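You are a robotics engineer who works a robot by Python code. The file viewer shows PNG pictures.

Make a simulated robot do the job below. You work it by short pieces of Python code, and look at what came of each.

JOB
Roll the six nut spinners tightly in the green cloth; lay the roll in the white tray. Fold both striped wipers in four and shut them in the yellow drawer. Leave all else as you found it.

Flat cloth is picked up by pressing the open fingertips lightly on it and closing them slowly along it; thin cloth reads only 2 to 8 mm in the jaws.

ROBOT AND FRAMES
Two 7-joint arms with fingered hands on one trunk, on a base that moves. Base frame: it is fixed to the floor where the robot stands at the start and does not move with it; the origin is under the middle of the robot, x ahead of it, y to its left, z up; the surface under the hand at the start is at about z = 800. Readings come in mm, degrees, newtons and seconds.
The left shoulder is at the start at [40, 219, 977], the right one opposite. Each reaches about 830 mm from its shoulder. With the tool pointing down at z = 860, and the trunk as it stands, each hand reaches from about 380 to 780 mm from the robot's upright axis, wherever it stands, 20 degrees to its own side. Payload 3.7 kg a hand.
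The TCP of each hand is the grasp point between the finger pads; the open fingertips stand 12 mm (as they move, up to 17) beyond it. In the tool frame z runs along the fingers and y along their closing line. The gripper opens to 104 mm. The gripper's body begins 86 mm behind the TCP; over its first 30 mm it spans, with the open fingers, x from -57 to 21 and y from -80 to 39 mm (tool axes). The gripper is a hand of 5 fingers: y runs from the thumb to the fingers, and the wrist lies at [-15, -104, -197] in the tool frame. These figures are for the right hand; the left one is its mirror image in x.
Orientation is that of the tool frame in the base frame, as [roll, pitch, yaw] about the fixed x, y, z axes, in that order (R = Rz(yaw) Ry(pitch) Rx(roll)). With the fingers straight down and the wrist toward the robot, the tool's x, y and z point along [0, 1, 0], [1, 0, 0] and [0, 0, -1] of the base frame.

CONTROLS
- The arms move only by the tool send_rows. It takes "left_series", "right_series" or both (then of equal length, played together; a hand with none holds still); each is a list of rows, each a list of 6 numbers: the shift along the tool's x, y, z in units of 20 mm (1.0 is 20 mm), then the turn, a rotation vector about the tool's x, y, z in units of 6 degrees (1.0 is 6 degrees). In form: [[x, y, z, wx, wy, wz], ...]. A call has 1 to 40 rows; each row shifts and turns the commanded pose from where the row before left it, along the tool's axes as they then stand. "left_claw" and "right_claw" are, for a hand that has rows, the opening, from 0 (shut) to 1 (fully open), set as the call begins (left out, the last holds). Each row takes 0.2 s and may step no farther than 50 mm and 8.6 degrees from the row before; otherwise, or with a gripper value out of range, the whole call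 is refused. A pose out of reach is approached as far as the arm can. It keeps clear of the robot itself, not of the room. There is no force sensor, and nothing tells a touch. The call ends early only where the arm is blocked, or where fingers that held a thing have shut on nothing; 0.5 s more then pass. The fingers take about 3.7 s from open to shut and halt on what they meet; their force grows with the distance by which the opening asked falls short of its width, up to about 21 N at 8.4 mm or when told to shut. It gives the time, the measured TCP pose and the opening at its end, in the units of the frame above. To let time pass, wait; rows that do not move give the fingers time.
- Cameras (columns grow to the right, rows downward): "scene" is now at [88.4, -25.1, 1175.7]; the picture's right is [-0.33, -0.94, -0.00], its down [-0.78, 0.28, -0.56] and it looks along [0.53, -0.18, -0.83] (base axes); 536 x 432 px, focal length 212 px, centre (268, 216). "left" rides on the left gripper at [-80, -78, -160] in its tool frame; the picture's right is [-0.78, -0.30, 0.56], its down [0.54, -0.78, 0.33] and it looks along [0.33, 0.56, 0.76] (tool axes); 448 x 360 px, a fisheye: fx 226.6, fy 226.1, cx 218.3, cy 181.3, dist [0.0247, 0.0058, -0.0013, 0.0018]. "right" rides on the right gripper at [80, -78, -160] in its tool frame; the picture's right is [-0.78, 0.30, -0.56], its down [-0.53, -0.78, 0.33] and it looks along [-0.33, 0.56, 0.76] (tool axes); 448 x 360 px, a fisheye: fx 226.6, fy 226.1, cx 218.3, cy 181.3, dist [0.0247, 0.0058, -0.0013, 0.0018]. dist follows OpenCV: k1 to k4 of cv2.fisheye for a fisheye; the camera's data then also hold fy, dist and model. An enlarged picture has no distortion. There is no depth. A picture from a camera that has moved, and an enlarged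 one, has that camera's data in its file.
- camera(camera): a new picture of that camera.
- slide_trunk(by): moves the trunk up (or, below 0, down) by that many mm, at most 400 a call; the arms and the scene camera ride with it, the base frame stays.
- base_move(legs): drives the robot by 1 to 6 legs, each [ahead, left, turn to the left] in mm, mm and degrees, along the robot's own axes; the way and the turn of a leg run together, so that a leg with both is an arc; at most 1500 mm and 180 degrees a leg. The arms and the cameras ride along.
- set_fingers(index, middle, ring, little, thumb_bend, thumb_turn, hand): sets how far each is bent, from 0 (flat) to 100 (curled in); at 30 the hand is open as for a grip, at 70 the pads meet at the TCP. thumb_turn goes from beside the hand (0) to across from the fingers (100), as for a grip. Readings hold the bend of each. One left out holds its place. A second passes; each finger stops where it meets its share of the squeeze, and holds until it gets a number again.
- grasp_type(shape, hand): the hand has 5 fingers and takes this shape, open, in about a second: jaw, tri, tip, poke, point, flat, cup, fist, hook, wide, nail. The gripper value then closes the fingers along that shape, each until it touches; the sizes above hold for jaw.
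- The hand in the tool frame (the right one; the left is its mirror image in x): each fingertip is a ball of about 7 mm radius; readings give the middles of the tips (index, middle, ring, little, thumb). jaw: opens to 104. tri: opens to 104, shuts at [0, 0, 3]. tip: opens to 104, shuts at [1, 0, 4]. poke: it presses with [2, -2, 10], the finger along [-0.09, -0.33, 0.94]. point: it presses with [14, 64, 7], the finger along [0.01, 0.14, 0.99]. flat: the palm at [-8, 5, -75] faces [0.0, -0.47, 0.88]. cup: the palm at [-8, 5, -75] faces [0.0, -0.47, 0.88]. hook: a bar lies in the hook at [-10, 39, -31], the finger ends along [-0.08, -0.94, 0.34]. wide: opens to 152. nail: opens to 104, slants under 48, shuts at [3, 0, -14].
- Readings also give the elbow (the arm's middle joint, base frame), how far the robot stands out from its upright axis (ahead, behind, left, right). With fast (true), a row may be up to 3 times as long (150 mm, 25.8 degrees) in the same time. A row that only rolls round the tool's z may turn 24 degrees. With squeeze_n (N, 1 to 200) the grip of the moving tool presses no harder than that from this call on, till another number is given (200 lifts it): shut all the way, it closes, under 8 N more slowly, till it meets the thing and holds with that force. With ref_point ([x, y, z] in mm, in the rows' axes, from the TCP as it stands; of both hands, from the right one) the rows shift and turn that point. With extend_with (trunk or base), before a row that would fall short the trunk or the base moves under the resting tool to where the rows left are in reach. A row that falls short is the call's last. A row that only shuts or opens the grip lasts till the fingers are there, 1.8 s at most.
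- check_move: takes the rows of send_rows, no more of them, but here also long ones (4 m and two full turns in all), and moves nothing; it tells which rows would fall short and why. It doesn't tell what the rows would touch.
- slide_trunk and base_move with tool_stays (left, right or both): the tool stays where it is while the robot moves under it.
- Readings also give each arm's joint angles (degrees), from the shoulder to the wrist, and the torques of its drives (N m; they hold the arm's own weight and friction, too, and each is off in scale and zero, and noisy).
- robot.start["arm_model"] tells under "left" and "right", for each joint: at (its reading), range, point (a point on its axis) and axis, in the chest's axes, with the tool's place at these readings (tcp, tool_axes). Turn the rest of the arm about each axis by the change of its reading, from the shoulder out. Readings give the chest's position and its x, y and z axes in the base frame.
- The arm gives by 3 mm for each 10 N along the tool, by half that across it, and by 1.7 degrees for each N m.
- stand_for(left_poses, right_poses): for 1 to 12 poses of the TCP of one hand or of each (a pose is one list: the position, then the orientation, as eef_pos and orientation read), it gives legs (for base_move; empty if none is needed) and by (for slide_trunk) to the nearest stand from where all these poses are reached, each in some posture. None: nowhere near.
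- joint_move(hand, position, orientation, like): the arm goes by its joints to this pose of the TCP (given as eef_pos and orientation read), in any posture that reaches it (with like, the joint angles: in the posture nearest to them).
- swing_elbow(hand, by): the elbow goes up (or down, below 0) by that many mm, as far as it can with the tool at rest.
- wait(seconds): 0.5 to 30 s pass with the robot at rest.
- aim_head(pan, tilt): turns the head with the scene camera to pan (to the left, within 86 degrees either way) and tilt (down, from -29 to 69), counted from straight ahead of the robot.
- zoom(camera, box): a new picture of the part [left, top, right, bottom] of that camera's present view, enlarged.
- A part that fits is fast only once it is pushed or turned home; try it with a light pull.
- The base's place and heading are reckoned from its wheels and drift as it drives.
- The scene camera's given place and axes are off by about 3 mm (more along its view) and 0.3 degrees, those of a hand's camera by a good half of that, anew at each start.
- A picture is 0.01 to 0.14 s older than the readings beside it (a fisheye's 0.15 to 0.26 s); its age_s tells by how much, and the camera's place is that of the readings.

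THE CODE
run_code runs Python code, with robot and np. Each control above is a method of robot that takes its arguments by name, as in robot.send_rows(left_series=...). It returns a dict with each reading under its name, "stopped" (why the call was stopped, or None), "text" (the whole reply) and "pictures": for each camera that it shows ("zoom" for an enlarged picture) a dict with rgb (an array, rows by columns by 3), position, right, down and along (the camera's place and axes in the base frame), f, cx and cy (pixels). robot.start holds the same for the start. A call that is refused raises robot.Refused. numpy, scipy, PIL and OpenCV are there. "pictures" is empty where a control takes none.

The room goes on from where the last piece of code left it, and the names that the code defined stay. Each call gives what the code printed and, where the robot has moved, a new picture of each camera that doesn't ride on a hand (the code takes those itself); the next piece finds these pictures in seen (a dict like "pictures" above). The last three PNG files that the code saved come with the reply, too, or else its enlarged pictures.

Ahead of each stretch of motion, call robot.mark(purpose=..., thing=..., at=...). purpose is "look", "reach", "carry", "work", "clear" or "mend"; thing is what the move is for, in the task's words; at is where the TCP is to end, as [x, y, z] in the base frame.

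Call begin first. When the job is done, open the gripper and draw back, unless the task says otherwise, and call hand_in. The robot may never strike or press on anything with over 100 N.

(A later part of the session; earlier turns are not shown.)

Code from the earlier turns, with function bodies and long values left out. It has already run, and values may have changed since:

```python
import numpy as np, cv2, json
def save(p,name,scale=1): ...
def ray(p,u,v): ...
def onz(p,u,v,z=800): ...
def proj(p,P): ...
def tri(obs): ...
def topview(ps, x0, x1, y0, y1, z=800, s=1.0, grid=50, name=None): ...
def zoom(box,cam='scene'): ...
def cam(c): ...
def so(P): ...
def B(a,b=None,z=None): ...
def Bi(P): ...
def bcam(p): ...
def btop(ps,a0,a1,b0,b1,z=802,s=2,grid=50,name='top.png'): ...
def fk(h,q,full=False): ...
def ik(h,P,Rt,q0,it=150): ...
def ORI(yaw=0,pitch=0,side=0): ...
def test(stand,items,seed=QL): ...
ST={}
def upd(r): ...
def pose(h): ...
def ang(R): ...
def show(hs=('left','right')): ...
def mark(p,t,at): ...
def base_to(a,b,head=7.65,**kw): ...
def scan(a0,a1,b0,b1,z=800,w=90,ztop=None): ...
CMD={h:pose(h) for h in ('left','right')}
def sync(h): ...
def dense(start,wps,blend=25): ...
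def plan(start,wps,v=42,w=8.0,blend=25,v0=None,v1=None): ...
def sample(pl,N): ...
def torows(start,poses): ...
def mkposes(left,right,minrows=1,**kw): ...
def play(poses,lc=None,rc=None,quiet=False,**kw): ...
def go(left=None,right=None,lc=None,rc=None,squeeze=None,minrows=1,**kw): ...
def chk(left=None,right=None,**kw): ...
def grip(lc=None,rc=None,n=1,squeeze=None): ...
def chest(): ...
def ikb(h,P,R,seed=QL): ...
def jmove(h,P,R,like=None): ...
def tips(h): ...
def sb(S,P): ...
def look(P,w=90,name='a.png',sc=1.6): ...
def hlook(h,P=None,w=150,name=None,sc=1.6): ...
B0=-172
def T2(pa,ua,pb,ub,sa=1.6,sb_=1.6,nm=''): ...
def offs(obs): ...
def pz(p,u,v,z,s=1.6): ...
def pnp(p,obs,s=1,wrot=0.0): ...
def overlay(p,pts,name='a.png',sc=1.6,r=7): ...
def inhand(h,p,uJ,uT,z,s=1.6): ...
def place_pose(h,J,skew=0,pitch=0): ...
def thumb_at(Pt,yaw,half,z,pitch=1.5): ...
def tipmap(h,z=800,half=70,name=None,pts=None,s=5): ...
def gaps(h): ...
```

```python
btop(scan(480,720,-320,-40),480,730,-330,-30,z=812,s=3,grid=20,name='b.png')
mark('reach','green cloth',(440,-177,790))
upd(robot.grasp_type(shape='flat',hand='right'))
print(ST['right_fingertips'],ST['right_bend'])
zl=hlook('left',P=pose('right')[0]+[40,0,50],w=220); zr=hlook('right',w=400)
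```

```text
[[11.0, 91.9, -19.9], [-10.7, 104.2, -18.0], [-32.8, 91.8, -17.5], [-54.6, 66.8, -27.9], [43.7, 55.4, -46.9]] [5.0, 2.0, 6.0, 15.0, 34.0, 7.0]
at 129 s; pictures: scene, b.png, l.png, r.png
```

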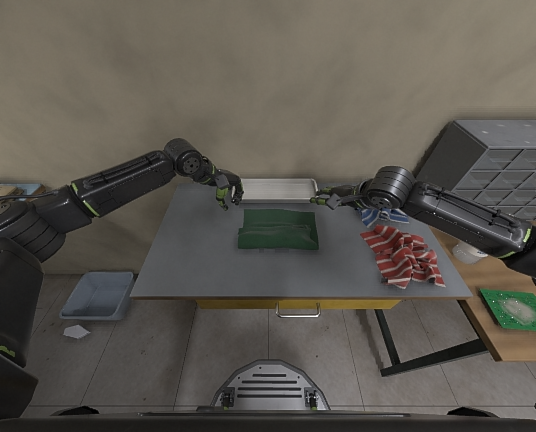

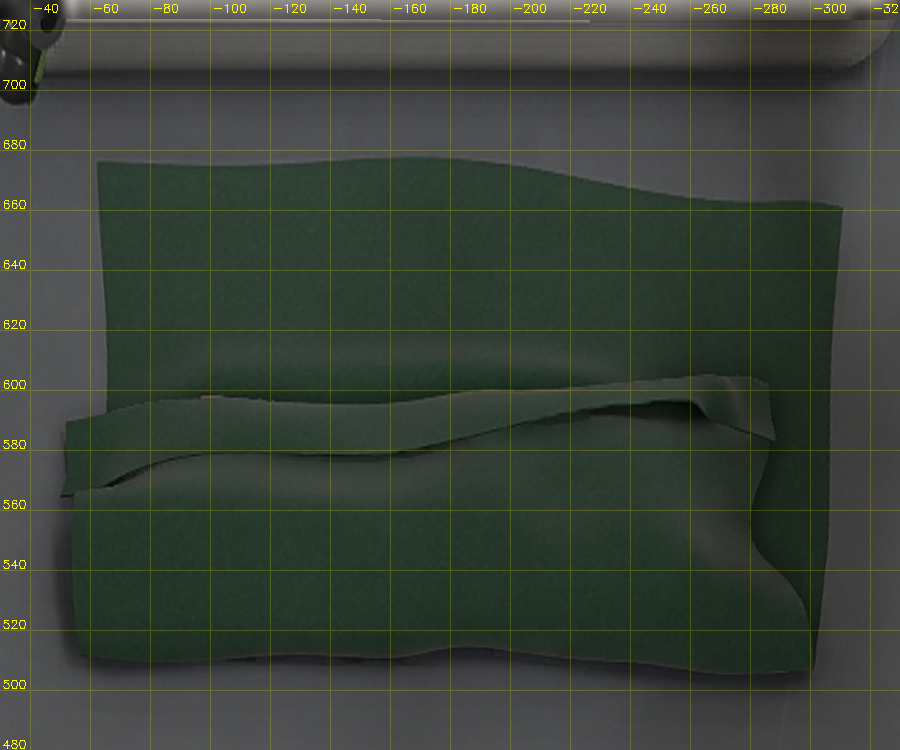

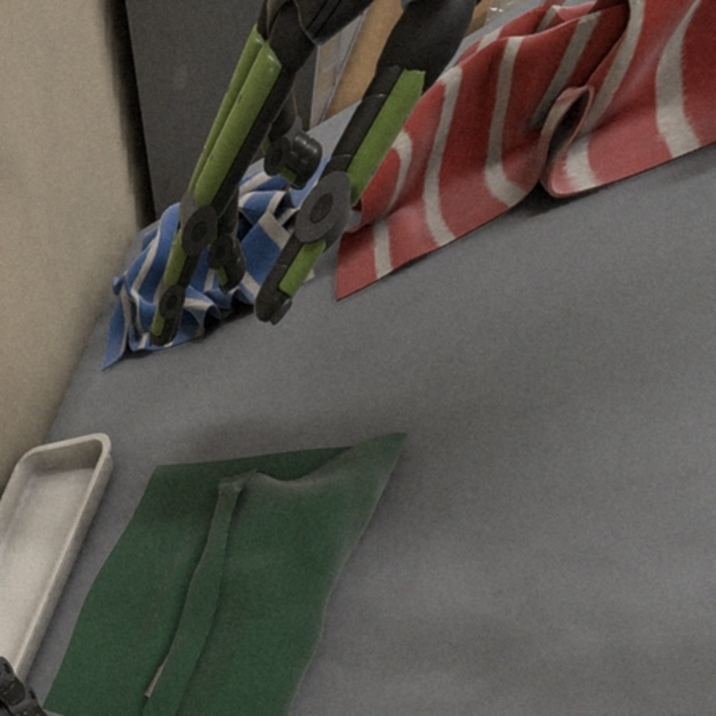

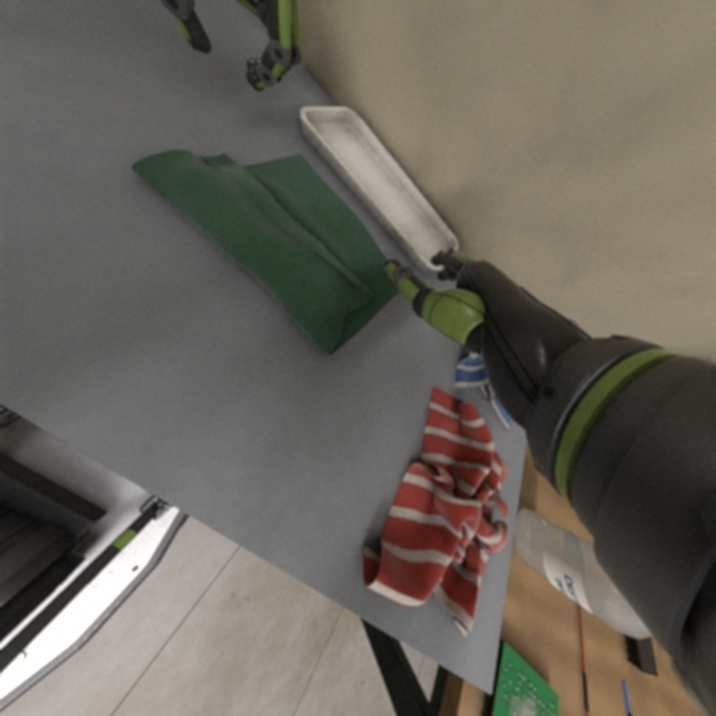

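```python
RA=ORI(-90,0); PA=np.array([667,-177,809.5])
RBh=ORI(0,18); 
def Btcp(a,z,b=-167,pitch=18,yaw=0):
    # TCP so that the mid point of the index and ring tips stands at (a,b,z)
    R=ORI(yaw,pitch); return np.array([a,b,z],float)-R@np.array([-14,92,-18.7]),R
wl=[((660,-160,870),ORI(-84,0)),(PA+[0,0,18],RA),(PA,RA)]
wr=[Btcp(535,900,-230,10,6),Btcp(520,875)]
r=chk(left=wl,right=wr,v1=6)
print(ikb('right',*Btcp(520,840),ST['right_joint angles']))
```

```text
9 rows: left hand would fall short: row 8 (row 8: the arm is stretched; short by 13.0 mm and 1.0 degrees; the last pose is in reach with the trunk moved by -50.0 mm; with extend_with the robot looks for a place from which the rows are in reach)
left fingertips at the last pose, as now bent (base frame): [[678.0, -106.0, 807.0], [696.0, -104.0, 807.0], [709.0, -77.0, 866.0], [720.0, -75.0, 873.0], [682.0, -69.0, 809.0]]
right fingertips at the last pose, as now bent (base frame): [[535.0, -72.0, 876.0], [550.0, -92.0, 877.0], [541.0, -115.0, 875.0], [518.0, -140.0, 877.0], [487.0, -45.0, 891.0]]
(array([ 13.82204261,  13.67521546, -62.51092934, 121.41542438,
       -30.15166415, -89.14750241,  59.20469263]), np.float64(2.6822609979112e-13), np.float64(22.584575624127694))
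at 129 s; pictures: scene
```

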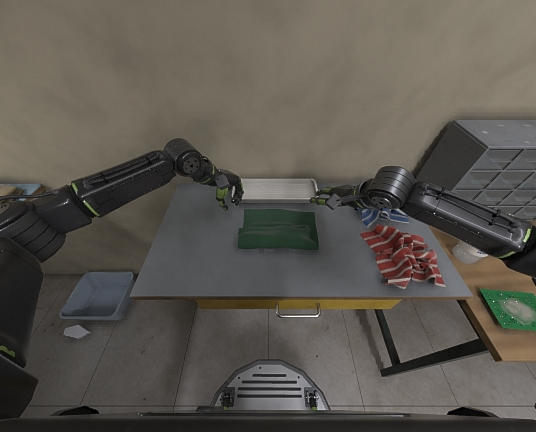

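```python
for yaw in (-90,-80,-72,-65):
    q,e,m=ikb('left',(663,-177,809),ORI(yaw,0),ST['left_joint angles']); print(yaw,np.round(q),round(e,1),round(m))
RA=ORI(-72,0); PA=np.array([660,-177,809.5])
wl=[((655,-160,870),ORI(-68,0)),(PA+[0,0,18],RA),(PA,RA)]
r=chk(left=wl,right=wr,v1=6)
```

```text
-90 [ 74. -11. -55.   8.  88. -71. -83.] 2.7 6
-80 [ 69.  -0. -63.  32.  88. -64. -60.] 0.0 23
-72 [ 68.   4. -66.  42.  85. -59. -46.] 0.0 27
-65 [ 67.   7. -69.  48.  80. -55. -34.] 0.0 30
8 rows: every row is in reach
left fingertips at the last pose, as now bent (base frame): [[678.0, -108.0, 807.0], [694.0, -101.0, 807.0], [697.0, -71.0, 866.0], [707.0, -65.0, 873.0], [670.0, -71.0, 809.0]]
right fingertips at the last pose, as now bent (base frame): [[535.0, -71.0, 876.0], [550.0, -92.0, 877.0], [541.0, -115.0, 875.0], [517.0, -140.0, 877.0], [487.0, -45.0, 890.0]]
at 129 s; pictures: scene
```

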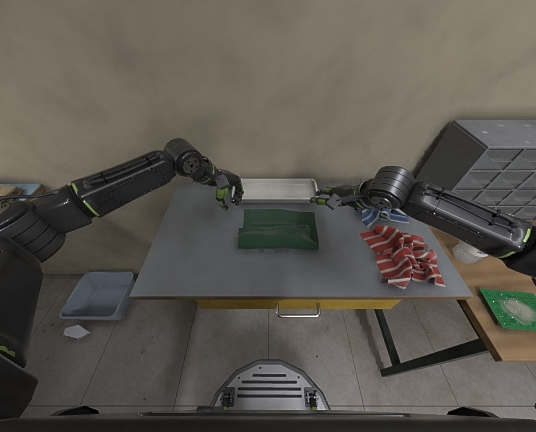

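```python
RA=ORI(-76,0); PA=np.array([661,-177,809.5])
wl=[((655,-160,870),ORI(-70,0)),(PA+[0,0,18],RA),(PA,RA)]
mark('reach','green cloth',PA)
go(left=wl,right=wr,lc=40,v1=5); show(); print(gaps('left'))
tipmap('left',800); zs=look((580,B0,823),110)
```

```text
left 8 rows -> [ 661.  -177.8  810.8] [-75.9   0.3  -0.1] err [ 0.  -0.8  1.3] 0.3 open 38.6
right 8 rows -> [ 438.5 -153.5  828.7] [ 0.3 17.8 -0.3] err [ 0.2 -0.5 -0.1] 0.4 open 0.0
left [ 661.  -177.8  810.8] [-75.9   0.3  -0.1] open 38.6 tri q [ 70.   4. -73.  40.  94. -58. -52.] elb [ 396.   75. 1046.]
right [ 438.5 -153.5  828.7] [ 0.3 17.8 -0.3] open 0.0 flat q [  48.   20.  -90.  126.   -7. -106.   87.] elb [ 321. -455.  943.]
t 131.9 base [  57.3 -149.5] 7.5 chest z 1147.3
(array([54.6, 55.5]), [[-8.8, 26.5, 3.8], [8.7, 27.4, 4.1], [-0.3, -27.4, 3.0]])
at 132 s; pictures: scene, _t.png, l.png, a.png
```

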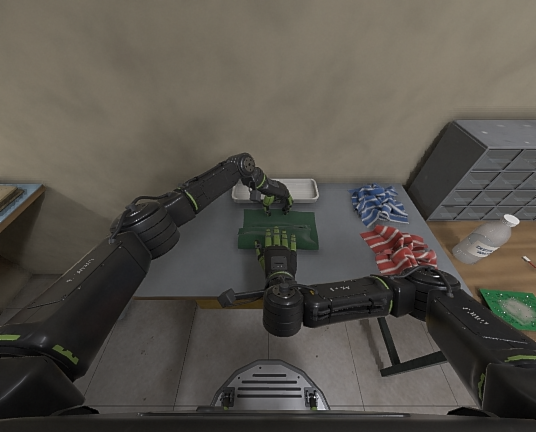

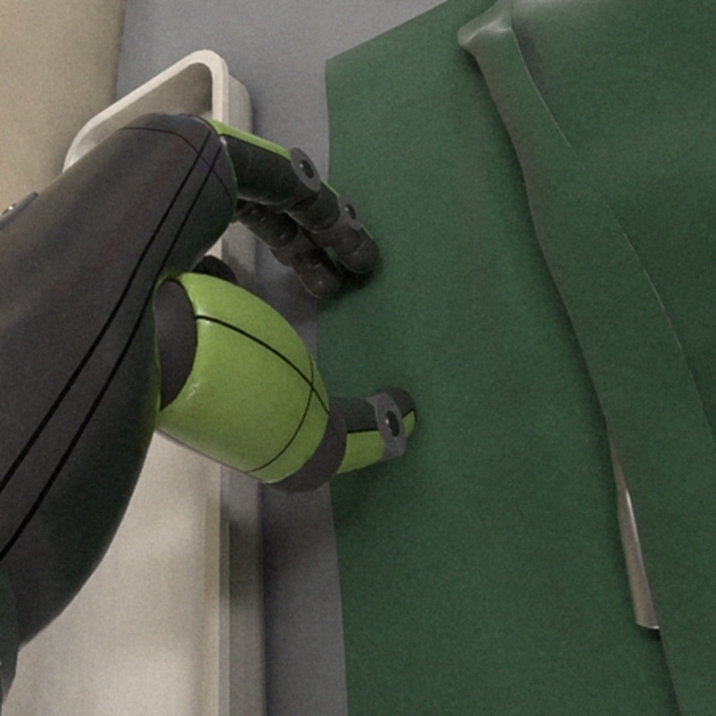

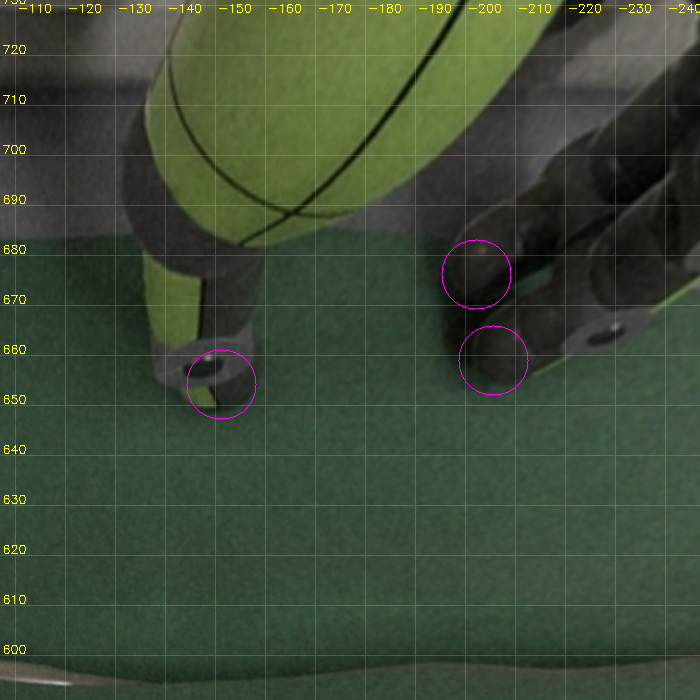

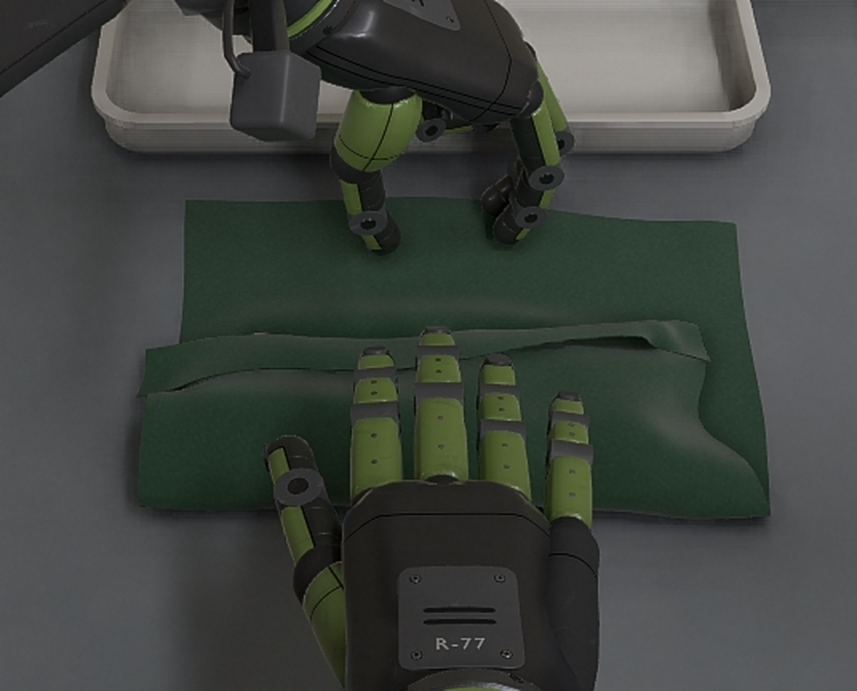

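```python
PA=PA+[-1,0,-2]; RA=ORI(-76,-0.2)
mark('work','green cloth',PA)
go(left=[(PA,RA)],minrows=1); print(gaps('left'))
go(left=[(PA,RA)],lc=18,squeeze=12,minrows=5); print(gaps('left'))
zl=hlook('left',w=160); zs=look((600,B0,823),100)
```

```text
left 1 rows -> [ 661.1 -177.6  810.5] [-76.    0.    0.1] err [ 1.1 -0.6  3. ] 0.2 open 40.6
(array([54.6, 55.5]), [[-8.8, 26.5, 3.8], [8.7, 27.4, 4.1], [-0.3, -27.4, 3.0]])
left 5 rows -> [ 660.8 -177.4  809.9] [-76.   -0.1   0. ] err [ 0.8 -0.4  2.4] 0.1 open 12.1
(array([22.2, 22.6]), [[-9.5, 10.2, 2.6], [9.0, 10.2, 2.2], [-0.8, -10.2, 2.3]])
at 134 s; pictures: scene, l.png, a.png
```

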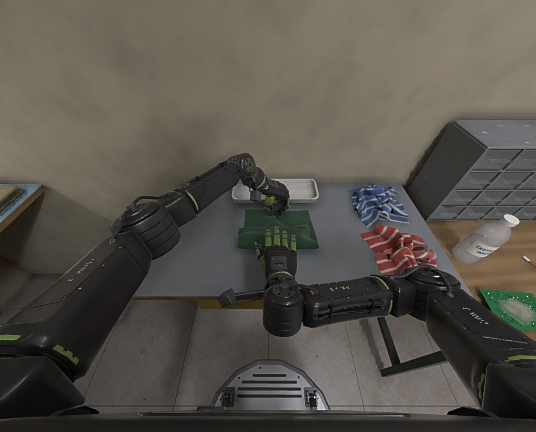

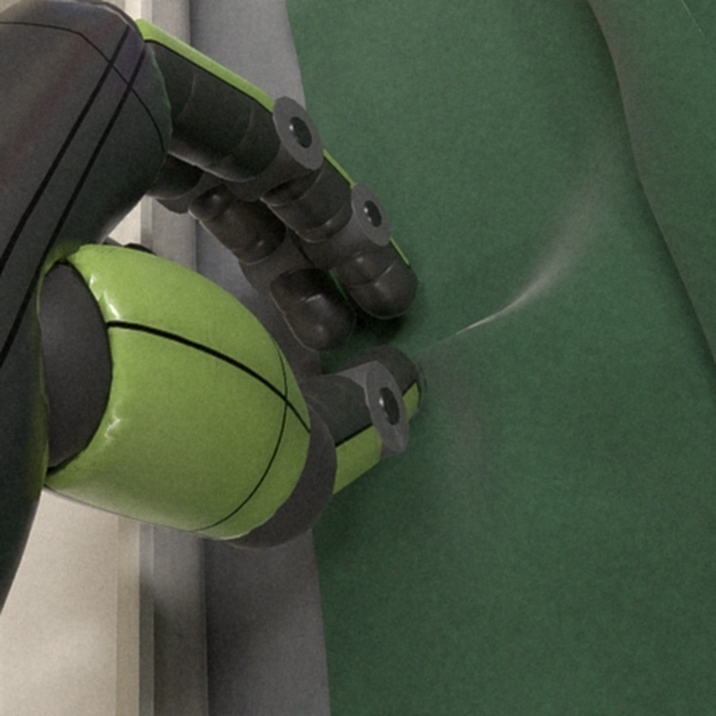

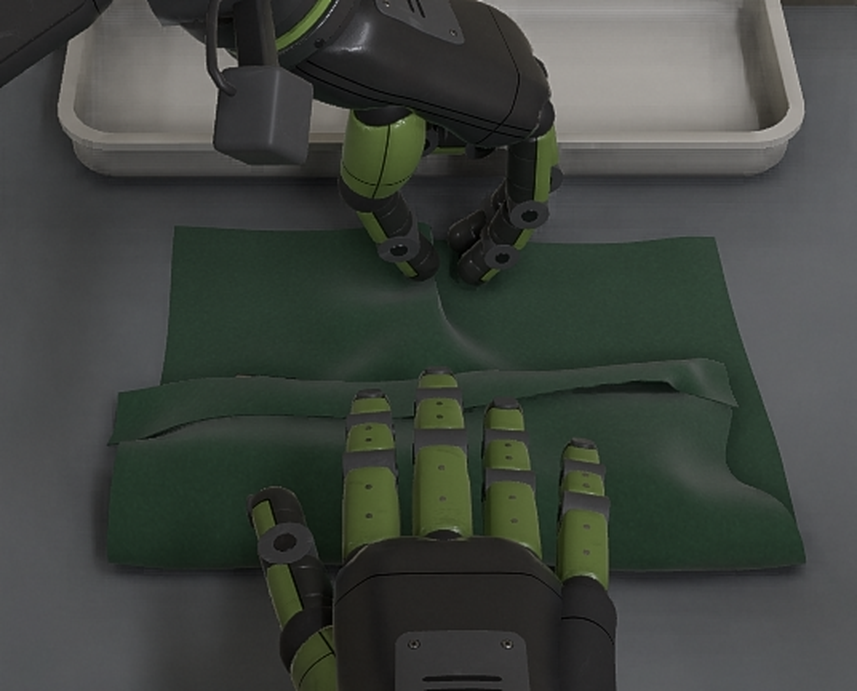

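```python
grip(lc=0,squeeze=14); print(gaps('left'))
zl=hlook('left',w=100); zs=look((660,B0,813),50)
```

```text
left 1 rows -> [ 660.7 -177.5  809.2] [-76.   -0.1   0. ] err [ 0.7 -0.5  1.7] 0.1 open 6.6
(array([11.5, 13.3]), [[-7.4, 6.5, 1.8], [10.4, 3.6, 0.8], [-1.1, -2.7, -1.2]])
at 135 s; pictures: scene, l.png, a.png
```

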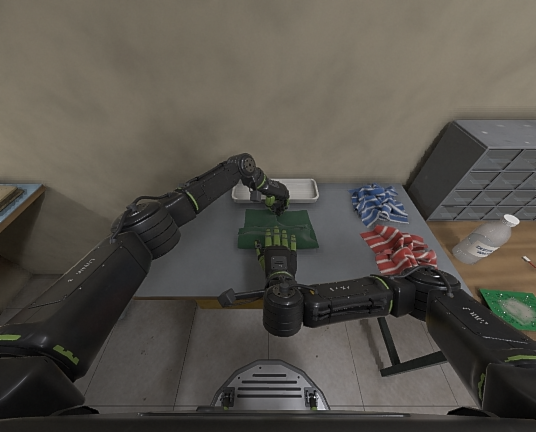

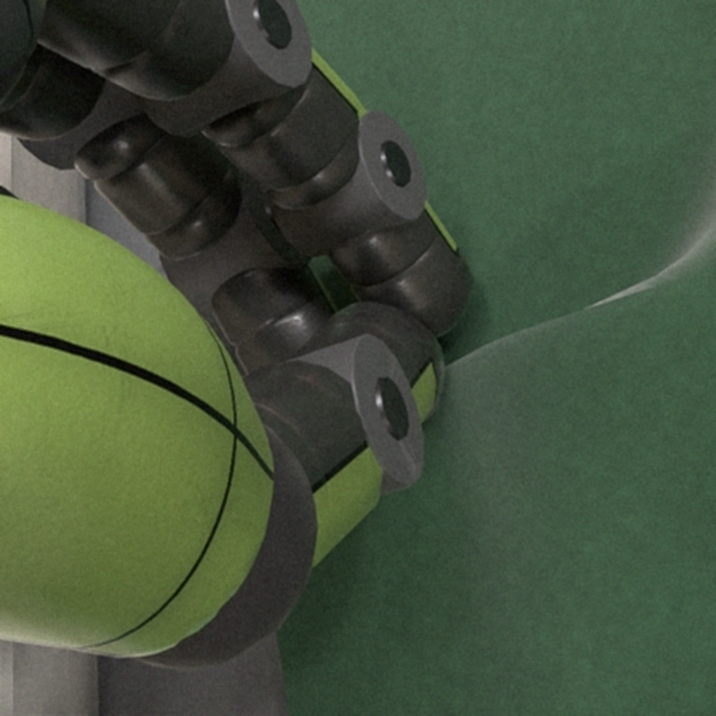

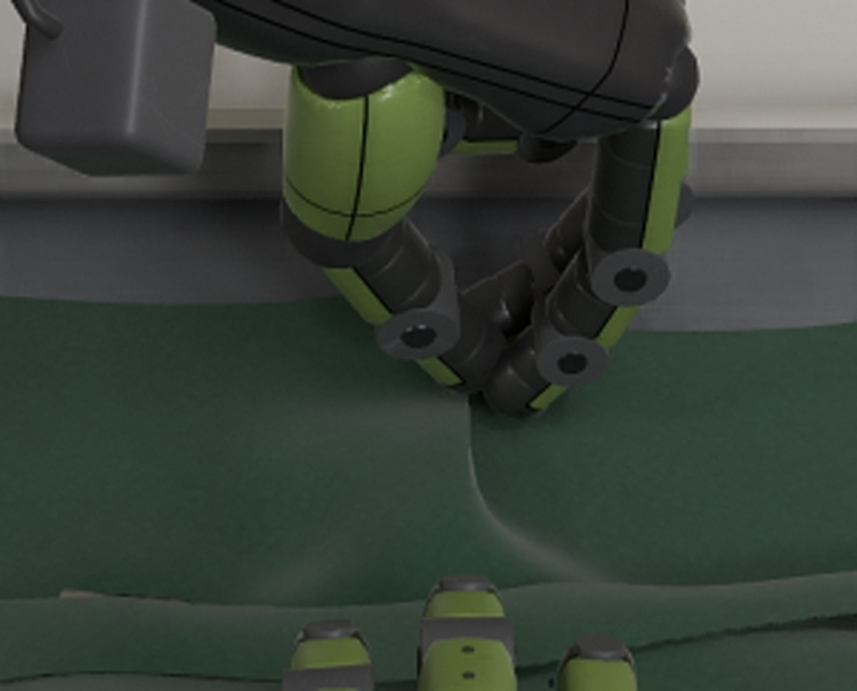

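```python
mark('mend','green cloth',PA)
RA=ORI(-78,0.6); PA=np.array([659,-175,806.3])
go(left=[(PA+[0,0,14],RA)],lc=58,minrows=2)
grip(lc=58)
go(left=[(PA,RA)],v=6); print(gaps('left'))
zs=look((660,B0,813),70,'b.png')
grip(lc=0,squeeze=20,n=1); print(gaps('left'))
zl=hlook('left',w=100); zs=look((660,B0,813),70)
```

```text
left 2 rows -> [ 659.6 -175.2  821.4] [-78.1   0.7  -0.1] err [ 0.6 -0.2  1.1] 0.2 open 56.6
left 1 rows -> [ 659.6 -175.3  821.4] [-78.1   0.7  -0.1] err [ 0.6 -0.3  1.1] 0.2 open 56.6
left 3 rows -> [ 659.4 -176.5  810.5] [-78.    0.6  -0.1] err [ 0.4 -1.5  4.2] 0.1 open 56.9
(array([73.3, 73.1]), [[-9.2, 36.0, 3.7], [9.9, 35.7, 4.3], [0.1, -36.7, 3.3]])
left 1 rows -> [ 659.2 -176.   809.7] [-78.1   0.6  -0.1] err [ 0.2 -1.   3.4] 0.2 open 2.0
(array([15.3, 17.5]), [[-7.8, -3.6, 1.0], [9.9, -4.1, 1.8], [-1.4, -17.5, 1.7]])
at 141 s; pictures: scene, b.png, l.png, a.png
```

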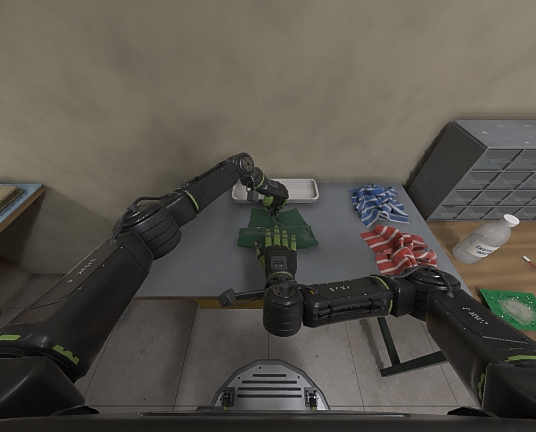

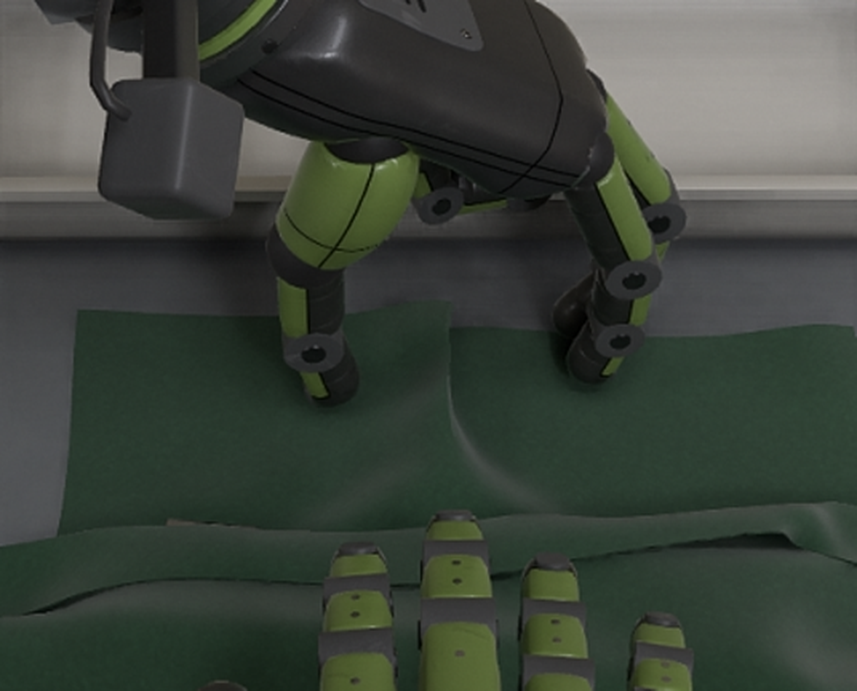

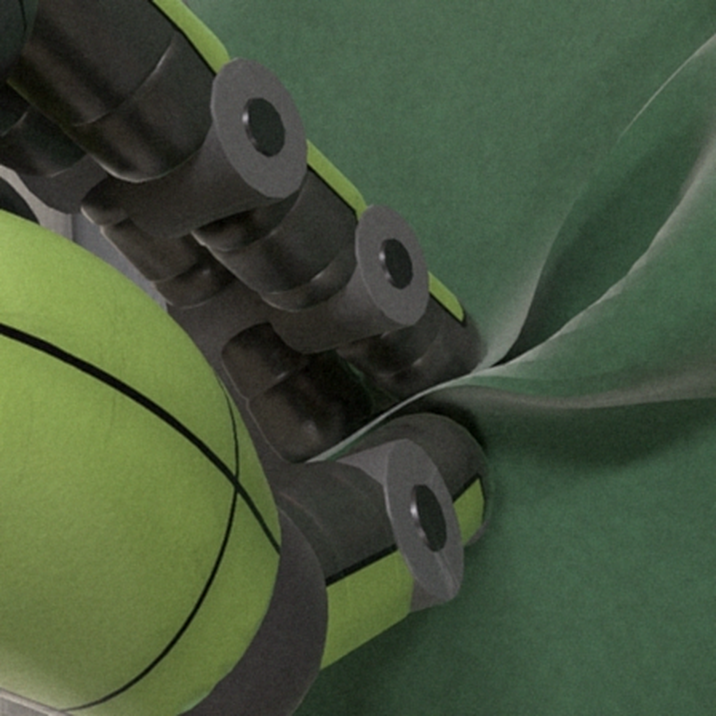

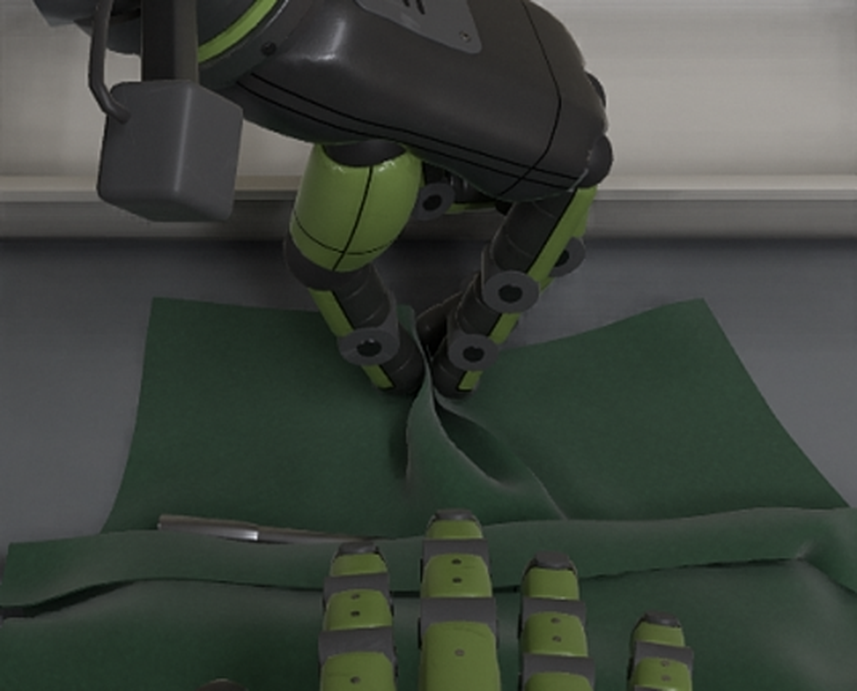

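```python
mark('work','green cloth',Btcp(518,835)[0])
def Bstate():
    P,R=pose('right'); Pc,Rc=CMD['right']; t=np.array([-14,92,-18.7])
    print('B tip',np.round(P+R@t,1),'defl',np.round(P+R@t-Pc-Rc@t,1),'tips',np.round(tips('right')[:4,[0,2]],0).tolist(),ST['right_bend'][:4],'tq',ST['right_joint torques'])
Bstate()
go(right=[Btcp(517,846)],v=15); Bstate()
for z in (840,835,831):
    go(right=[Btcp(517,z)]); Bstate()
    P,R=pose('right'); Pc,Rc=CMD['right']; t=np.array([-14,92,-18.7])
    if (P+R@t-Pc-Rc@t)[2]>1.2: break
zl=hlook('left',P=(560,-177,820),w=300); zs=look((580,B0,823),100)
```

```text
B tip [ 520.3 -166.9  874.9] defl [ 0.3  0.1 -0.1] tips [[522.0, 881.0], [534.0, 879.0], [523.0, 877.0], [499.0, 886.0]] [0.0, 0.0, 1.0, 0.0] tq [10.56, 0.34, 3.74, 4.46, -1.39, 0.03, 0.16]
right 2 rows -> [ 436.2 -153.3  800.3] [ 0.3 17.8 -0.3] err [ 0.9 -0.3  0.5] 0.4 open 0.0
B tip [ 518.1 -166.7  846.3] defl [1.1 0.3 0.3] tips [[520.0, 852.0], [532.0, 850.0], [521.0, 848.0], [497.0, 858.0]] [0.0, 0.0, 1.0, 0.0] tq [10.67, 0.63, 3.97, 4.32, -1.29, 0.06, 0.12]
right 1 rows -> [ 436.5 -153.2  794.6] [ 0.3 17.8 -0.3] err [ 1.2 -0.2  0.8] 0.4 open 0.0
B tip [ 518.4 -166.6  840.6] defl [1.4 0.4 0.6] tips [[521.0, 847.0], [532.0, 845.0], [520.0, 840.0], [498.0, 852.0]] [0.0, 0.0, 3.0, 0.0] tq [10.19, 0.63, 3.66, 5.13, -1.33, -0.06, 0.15]
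right 1 rows -> [ 436.9 -153.5  789.4] [ 0.2 17.8 -0.3] err [ 1.6 -0.5  0.6] 0.4 open 0.0
B tip [ 518.8 -167.1  835.4] defl [ 1.8 -0.1  0.4] tips [[521.0, 842.0], [532.0, 839.0], [521.0, 838.0], [498.0, 847.0]] [0.0, 0.0, 1.0, 0.0] tq [9.71, 0.71, 3.56, 4.66, -1.5, 0.07, 0.17]
right 1 rows -> [ 436.3 -153.6  785.4] [ 0.3 17.8 -0.3] err [ 1.1 -0.6  0.6] 0.4 open 0.0
B tip [ 518.3 -167.   831.4] defl [1.3 0.  0.4] tips [[520.0, 838.0], [532.0, 835.0], [521.0, 834.0], [497.0, 843.0]] [0.0, 0.0, 1.0, 0.0] tq [9.69, 0.61, 3.67, 4.65, -1.51, 0.03, 0.17]
at 144 s; pictures: scene, l.png, a.png
```

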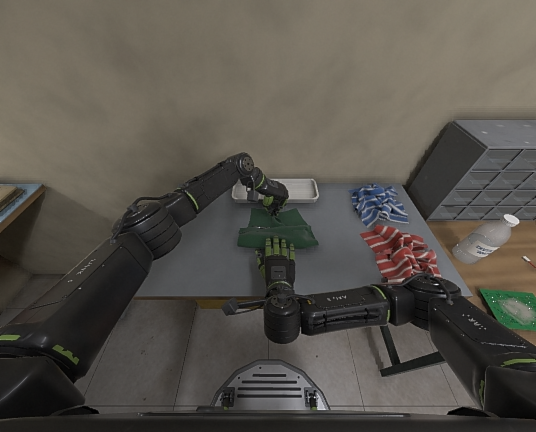

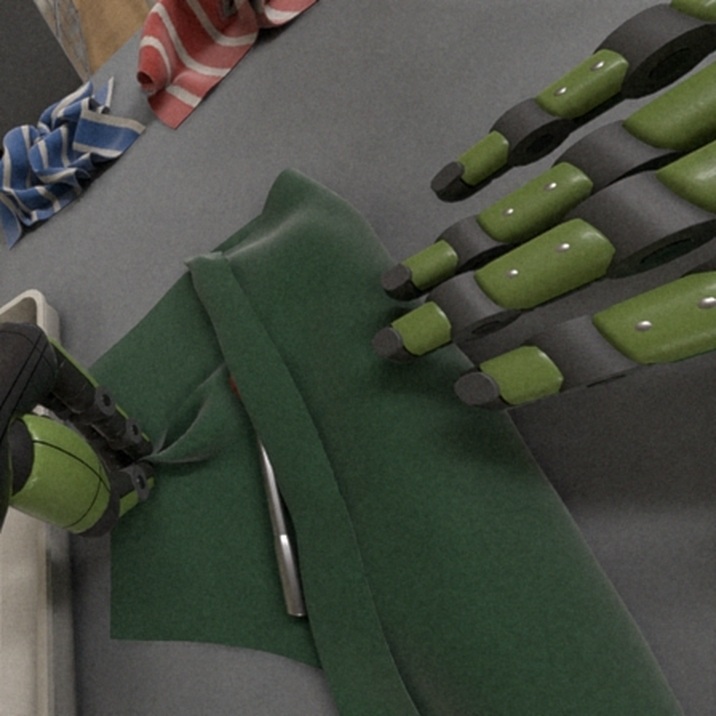

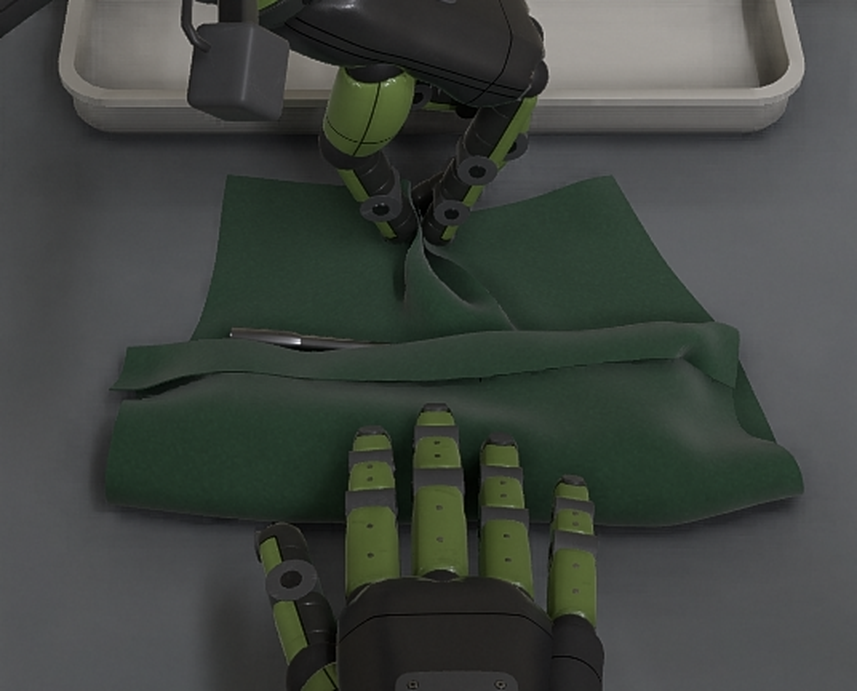

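```python
mark('work','green cloth',Btcp(517,833)[0])
go(right=[Btcp(516,832)],squeeze=4)
upd(robot.set_fingers(index=16,middle=16,ring=16,hand='right')); Bstate(); print(ST['right_fingertips'])
zl=hlook('left',P=(560,-177,820),w=300); zs=look((580,B0,823),100); zr=hlook('right',P=(540,-150,820),w=200)
```

```text
right 1 rows -> [ 436.  -153.9  786.4] [ 0.2 17.8 -0.3] err [ 1.7 -0.9  0.6] 0.4 open 0.0
B tip [ 517.8 -167.2  832.8] defl [ 1.8 -0.2  0.8] tips [[517.0, 836.0], [524.0, 825.0], [517.0, 829.0], [497.0, 844.0]] [4.0, 7.0, 6.0, 0.0] tq [9.45, 0.47, 3.59, 5.16, -1.45, -0.14, 0.15]
[[10.2, 92.7, -21.9], [-11.3, 95.7, -9.7], [-30.2, 90.1, -15.2], [-55.0, 75.4, -35.8], [41.2, 55.9, -46.6]]
at 146 s; pictures: scene, l.png, a.png, r.png
```

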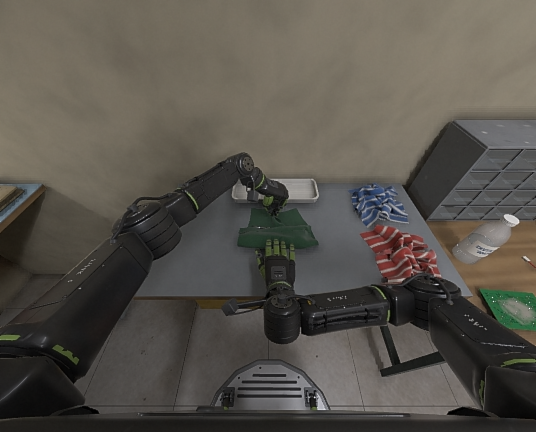

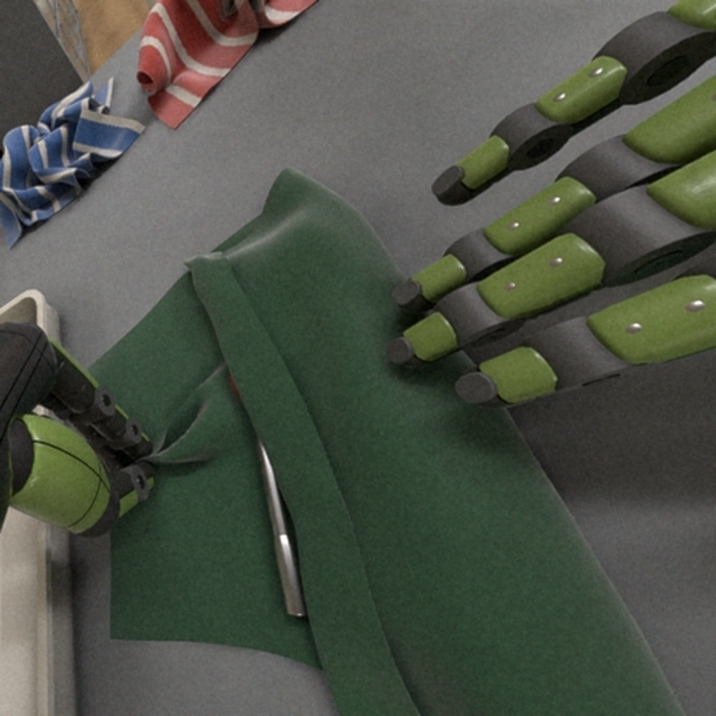

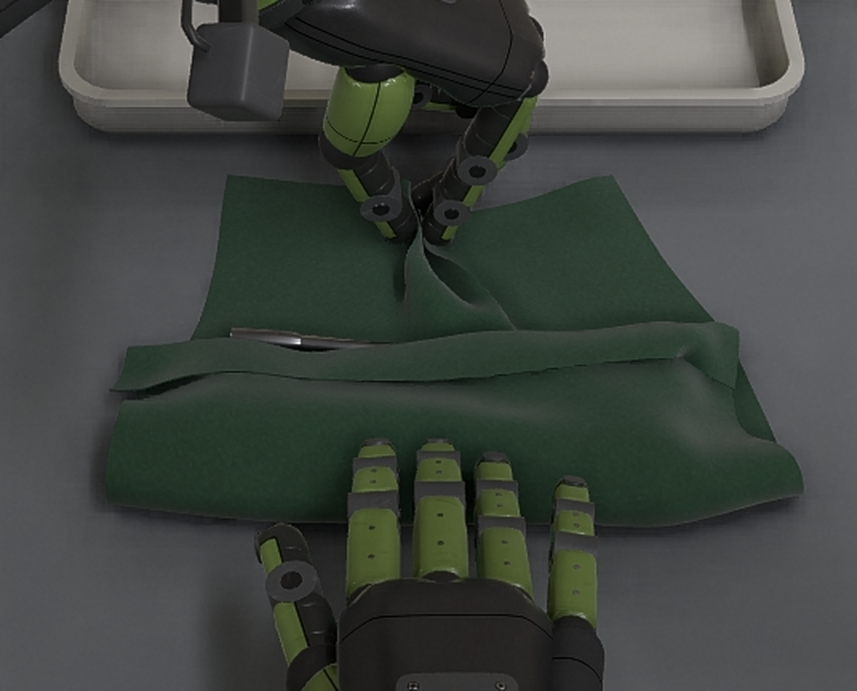

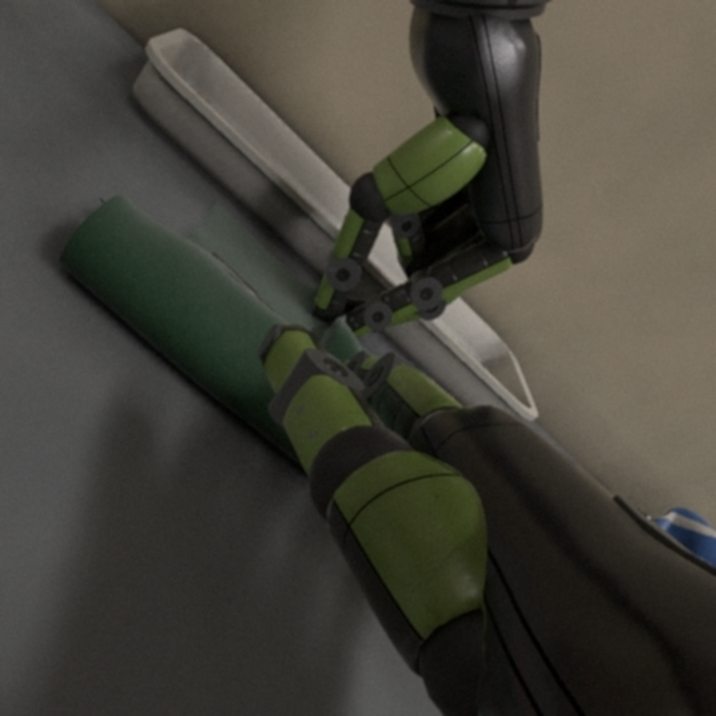

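```python
mark('work','green cloth',Btcp(538,835)[0])
go(right=[Btcp(538,835)],v=5); Bstate()
zl=hlook('left',P=(560,-177,820),w=300); zs=look((580,B0,823),100); zr=hlook('right',P=(540,-150,820),w=200)
```

```text
right 5 rows -> [ 457.9 -153.6  790.1] [ 0.3 17.9 -0.3] err [ 1.6 -0.6  1.3] 0.4 open 39.0
B tip [ 539.8 -167.   836.2] defl [ 1.8 -0.   1.2] tips [[537.0, 833.0], [537.0, 818.0], [539.0, 832.0], [519.0, 848.0]] [8.0, 15.0, 6.0, 0.0] tq [10.75, 0.69, 4.02, 4.68, -1.41, -0.04, 0.17]
at 148 s; pictures: scene, l.png, a.png, r.png
```

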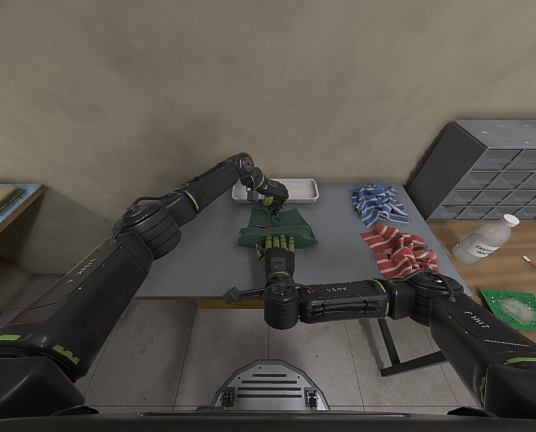

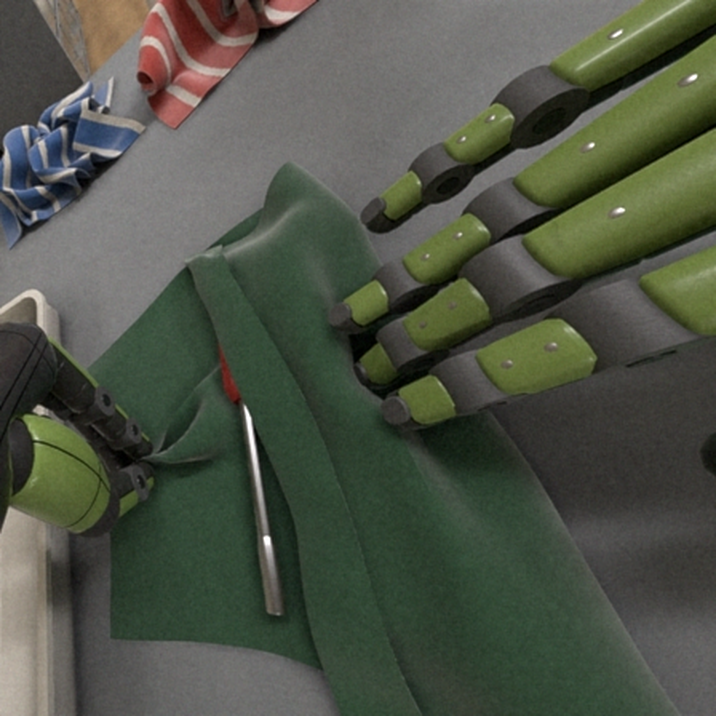

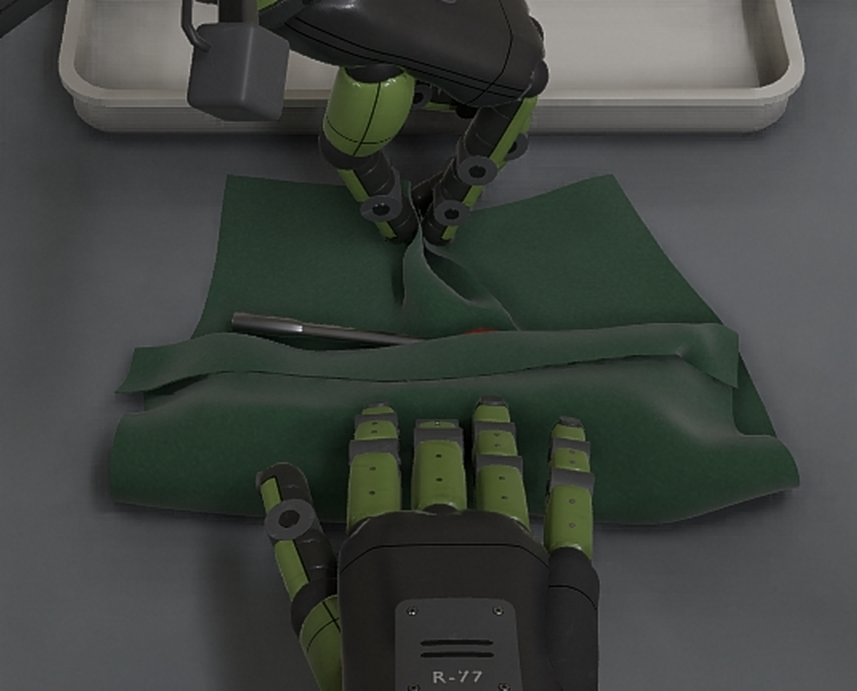

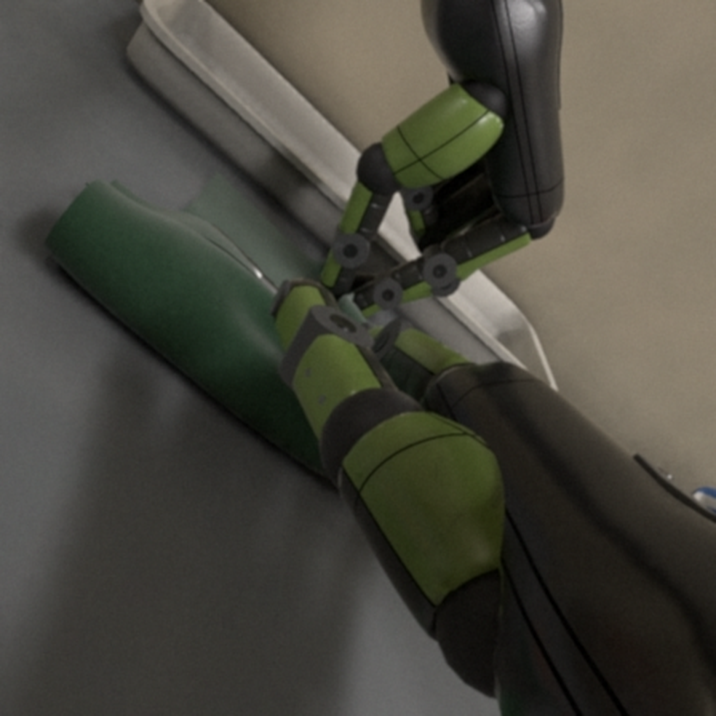

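```python
mark('mend','green cloth',Btcp(500,818)[0])
upd(robot.set_fingers(index=4,middle=7,ring=4,hand='right')); 
go(right=[Btcp(532,846),Btcp(503,838),Btcp(498,820)],v=14,blend=8); Bstate()
zl=hlook('left',P=(560,-177,820),w=300,name='b.png')
mark('work','green cloth',(612,-176,872))
go(left=[((652,-176,835),RA),((636,-176,856),RA),((612,-176,872),RA)],right=[Btcp(503,820)],v=8); print(gaps('left')); Bstate()
zl=hlook('left',P=(570,-177,830),w=330); zs=look((580,B0,833),100)
```

```text
right 5 rows -> [ 418.  -153.5  774.5] [ 0.2 17.8 -0.3] err [ 1.7 -0.5  0.7] 0.4 open 39.8
B tip [ 499.9 -167.1  820.5] defl [ 1.9 -0.1  0.5] tips [[501.0, 825.0], [504.0, 812.0], [500.0, 817.0], [479.0, 832.0]] [0.0, 10.0, 6.0, 0.0] tq [9.34, 0.6, 3.71, 5.25, -1.29, -0.09, 0.11]
left 11 rows -> [ 612.1 -176.4  872.9] [-78.2   0.8   0. ] err [ 0.1 -0.4  0.9] 0.2 open 0.4
right 11 rows -> [ 422.7 -154.   775. ] [ 0.2 17.8 -0.3] err [ 1.4 -1.   1.2] 0.4 open 39.8
(array([15.6, 16. ]), [[-7.7, -2.8, 2.0], [9.2, -4.8, 1.7], [-1.2, -17.0, 2.3]])
B tip [ 504.6 -167.6  821. ] defl [ 1.6 -0.6  1. ] tips [[507.0, 827.0], [508.0, 813.0], [504.0, 818.0], [484.0, 832.0]] [0.0, 10.0, 6.0, 0.0] tq [9.63, 0.47, 3.4, 4.84, -1.41, -0.08, 0.14]
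at 153 s; pictures: scene, b.png, l.png, a.png
```

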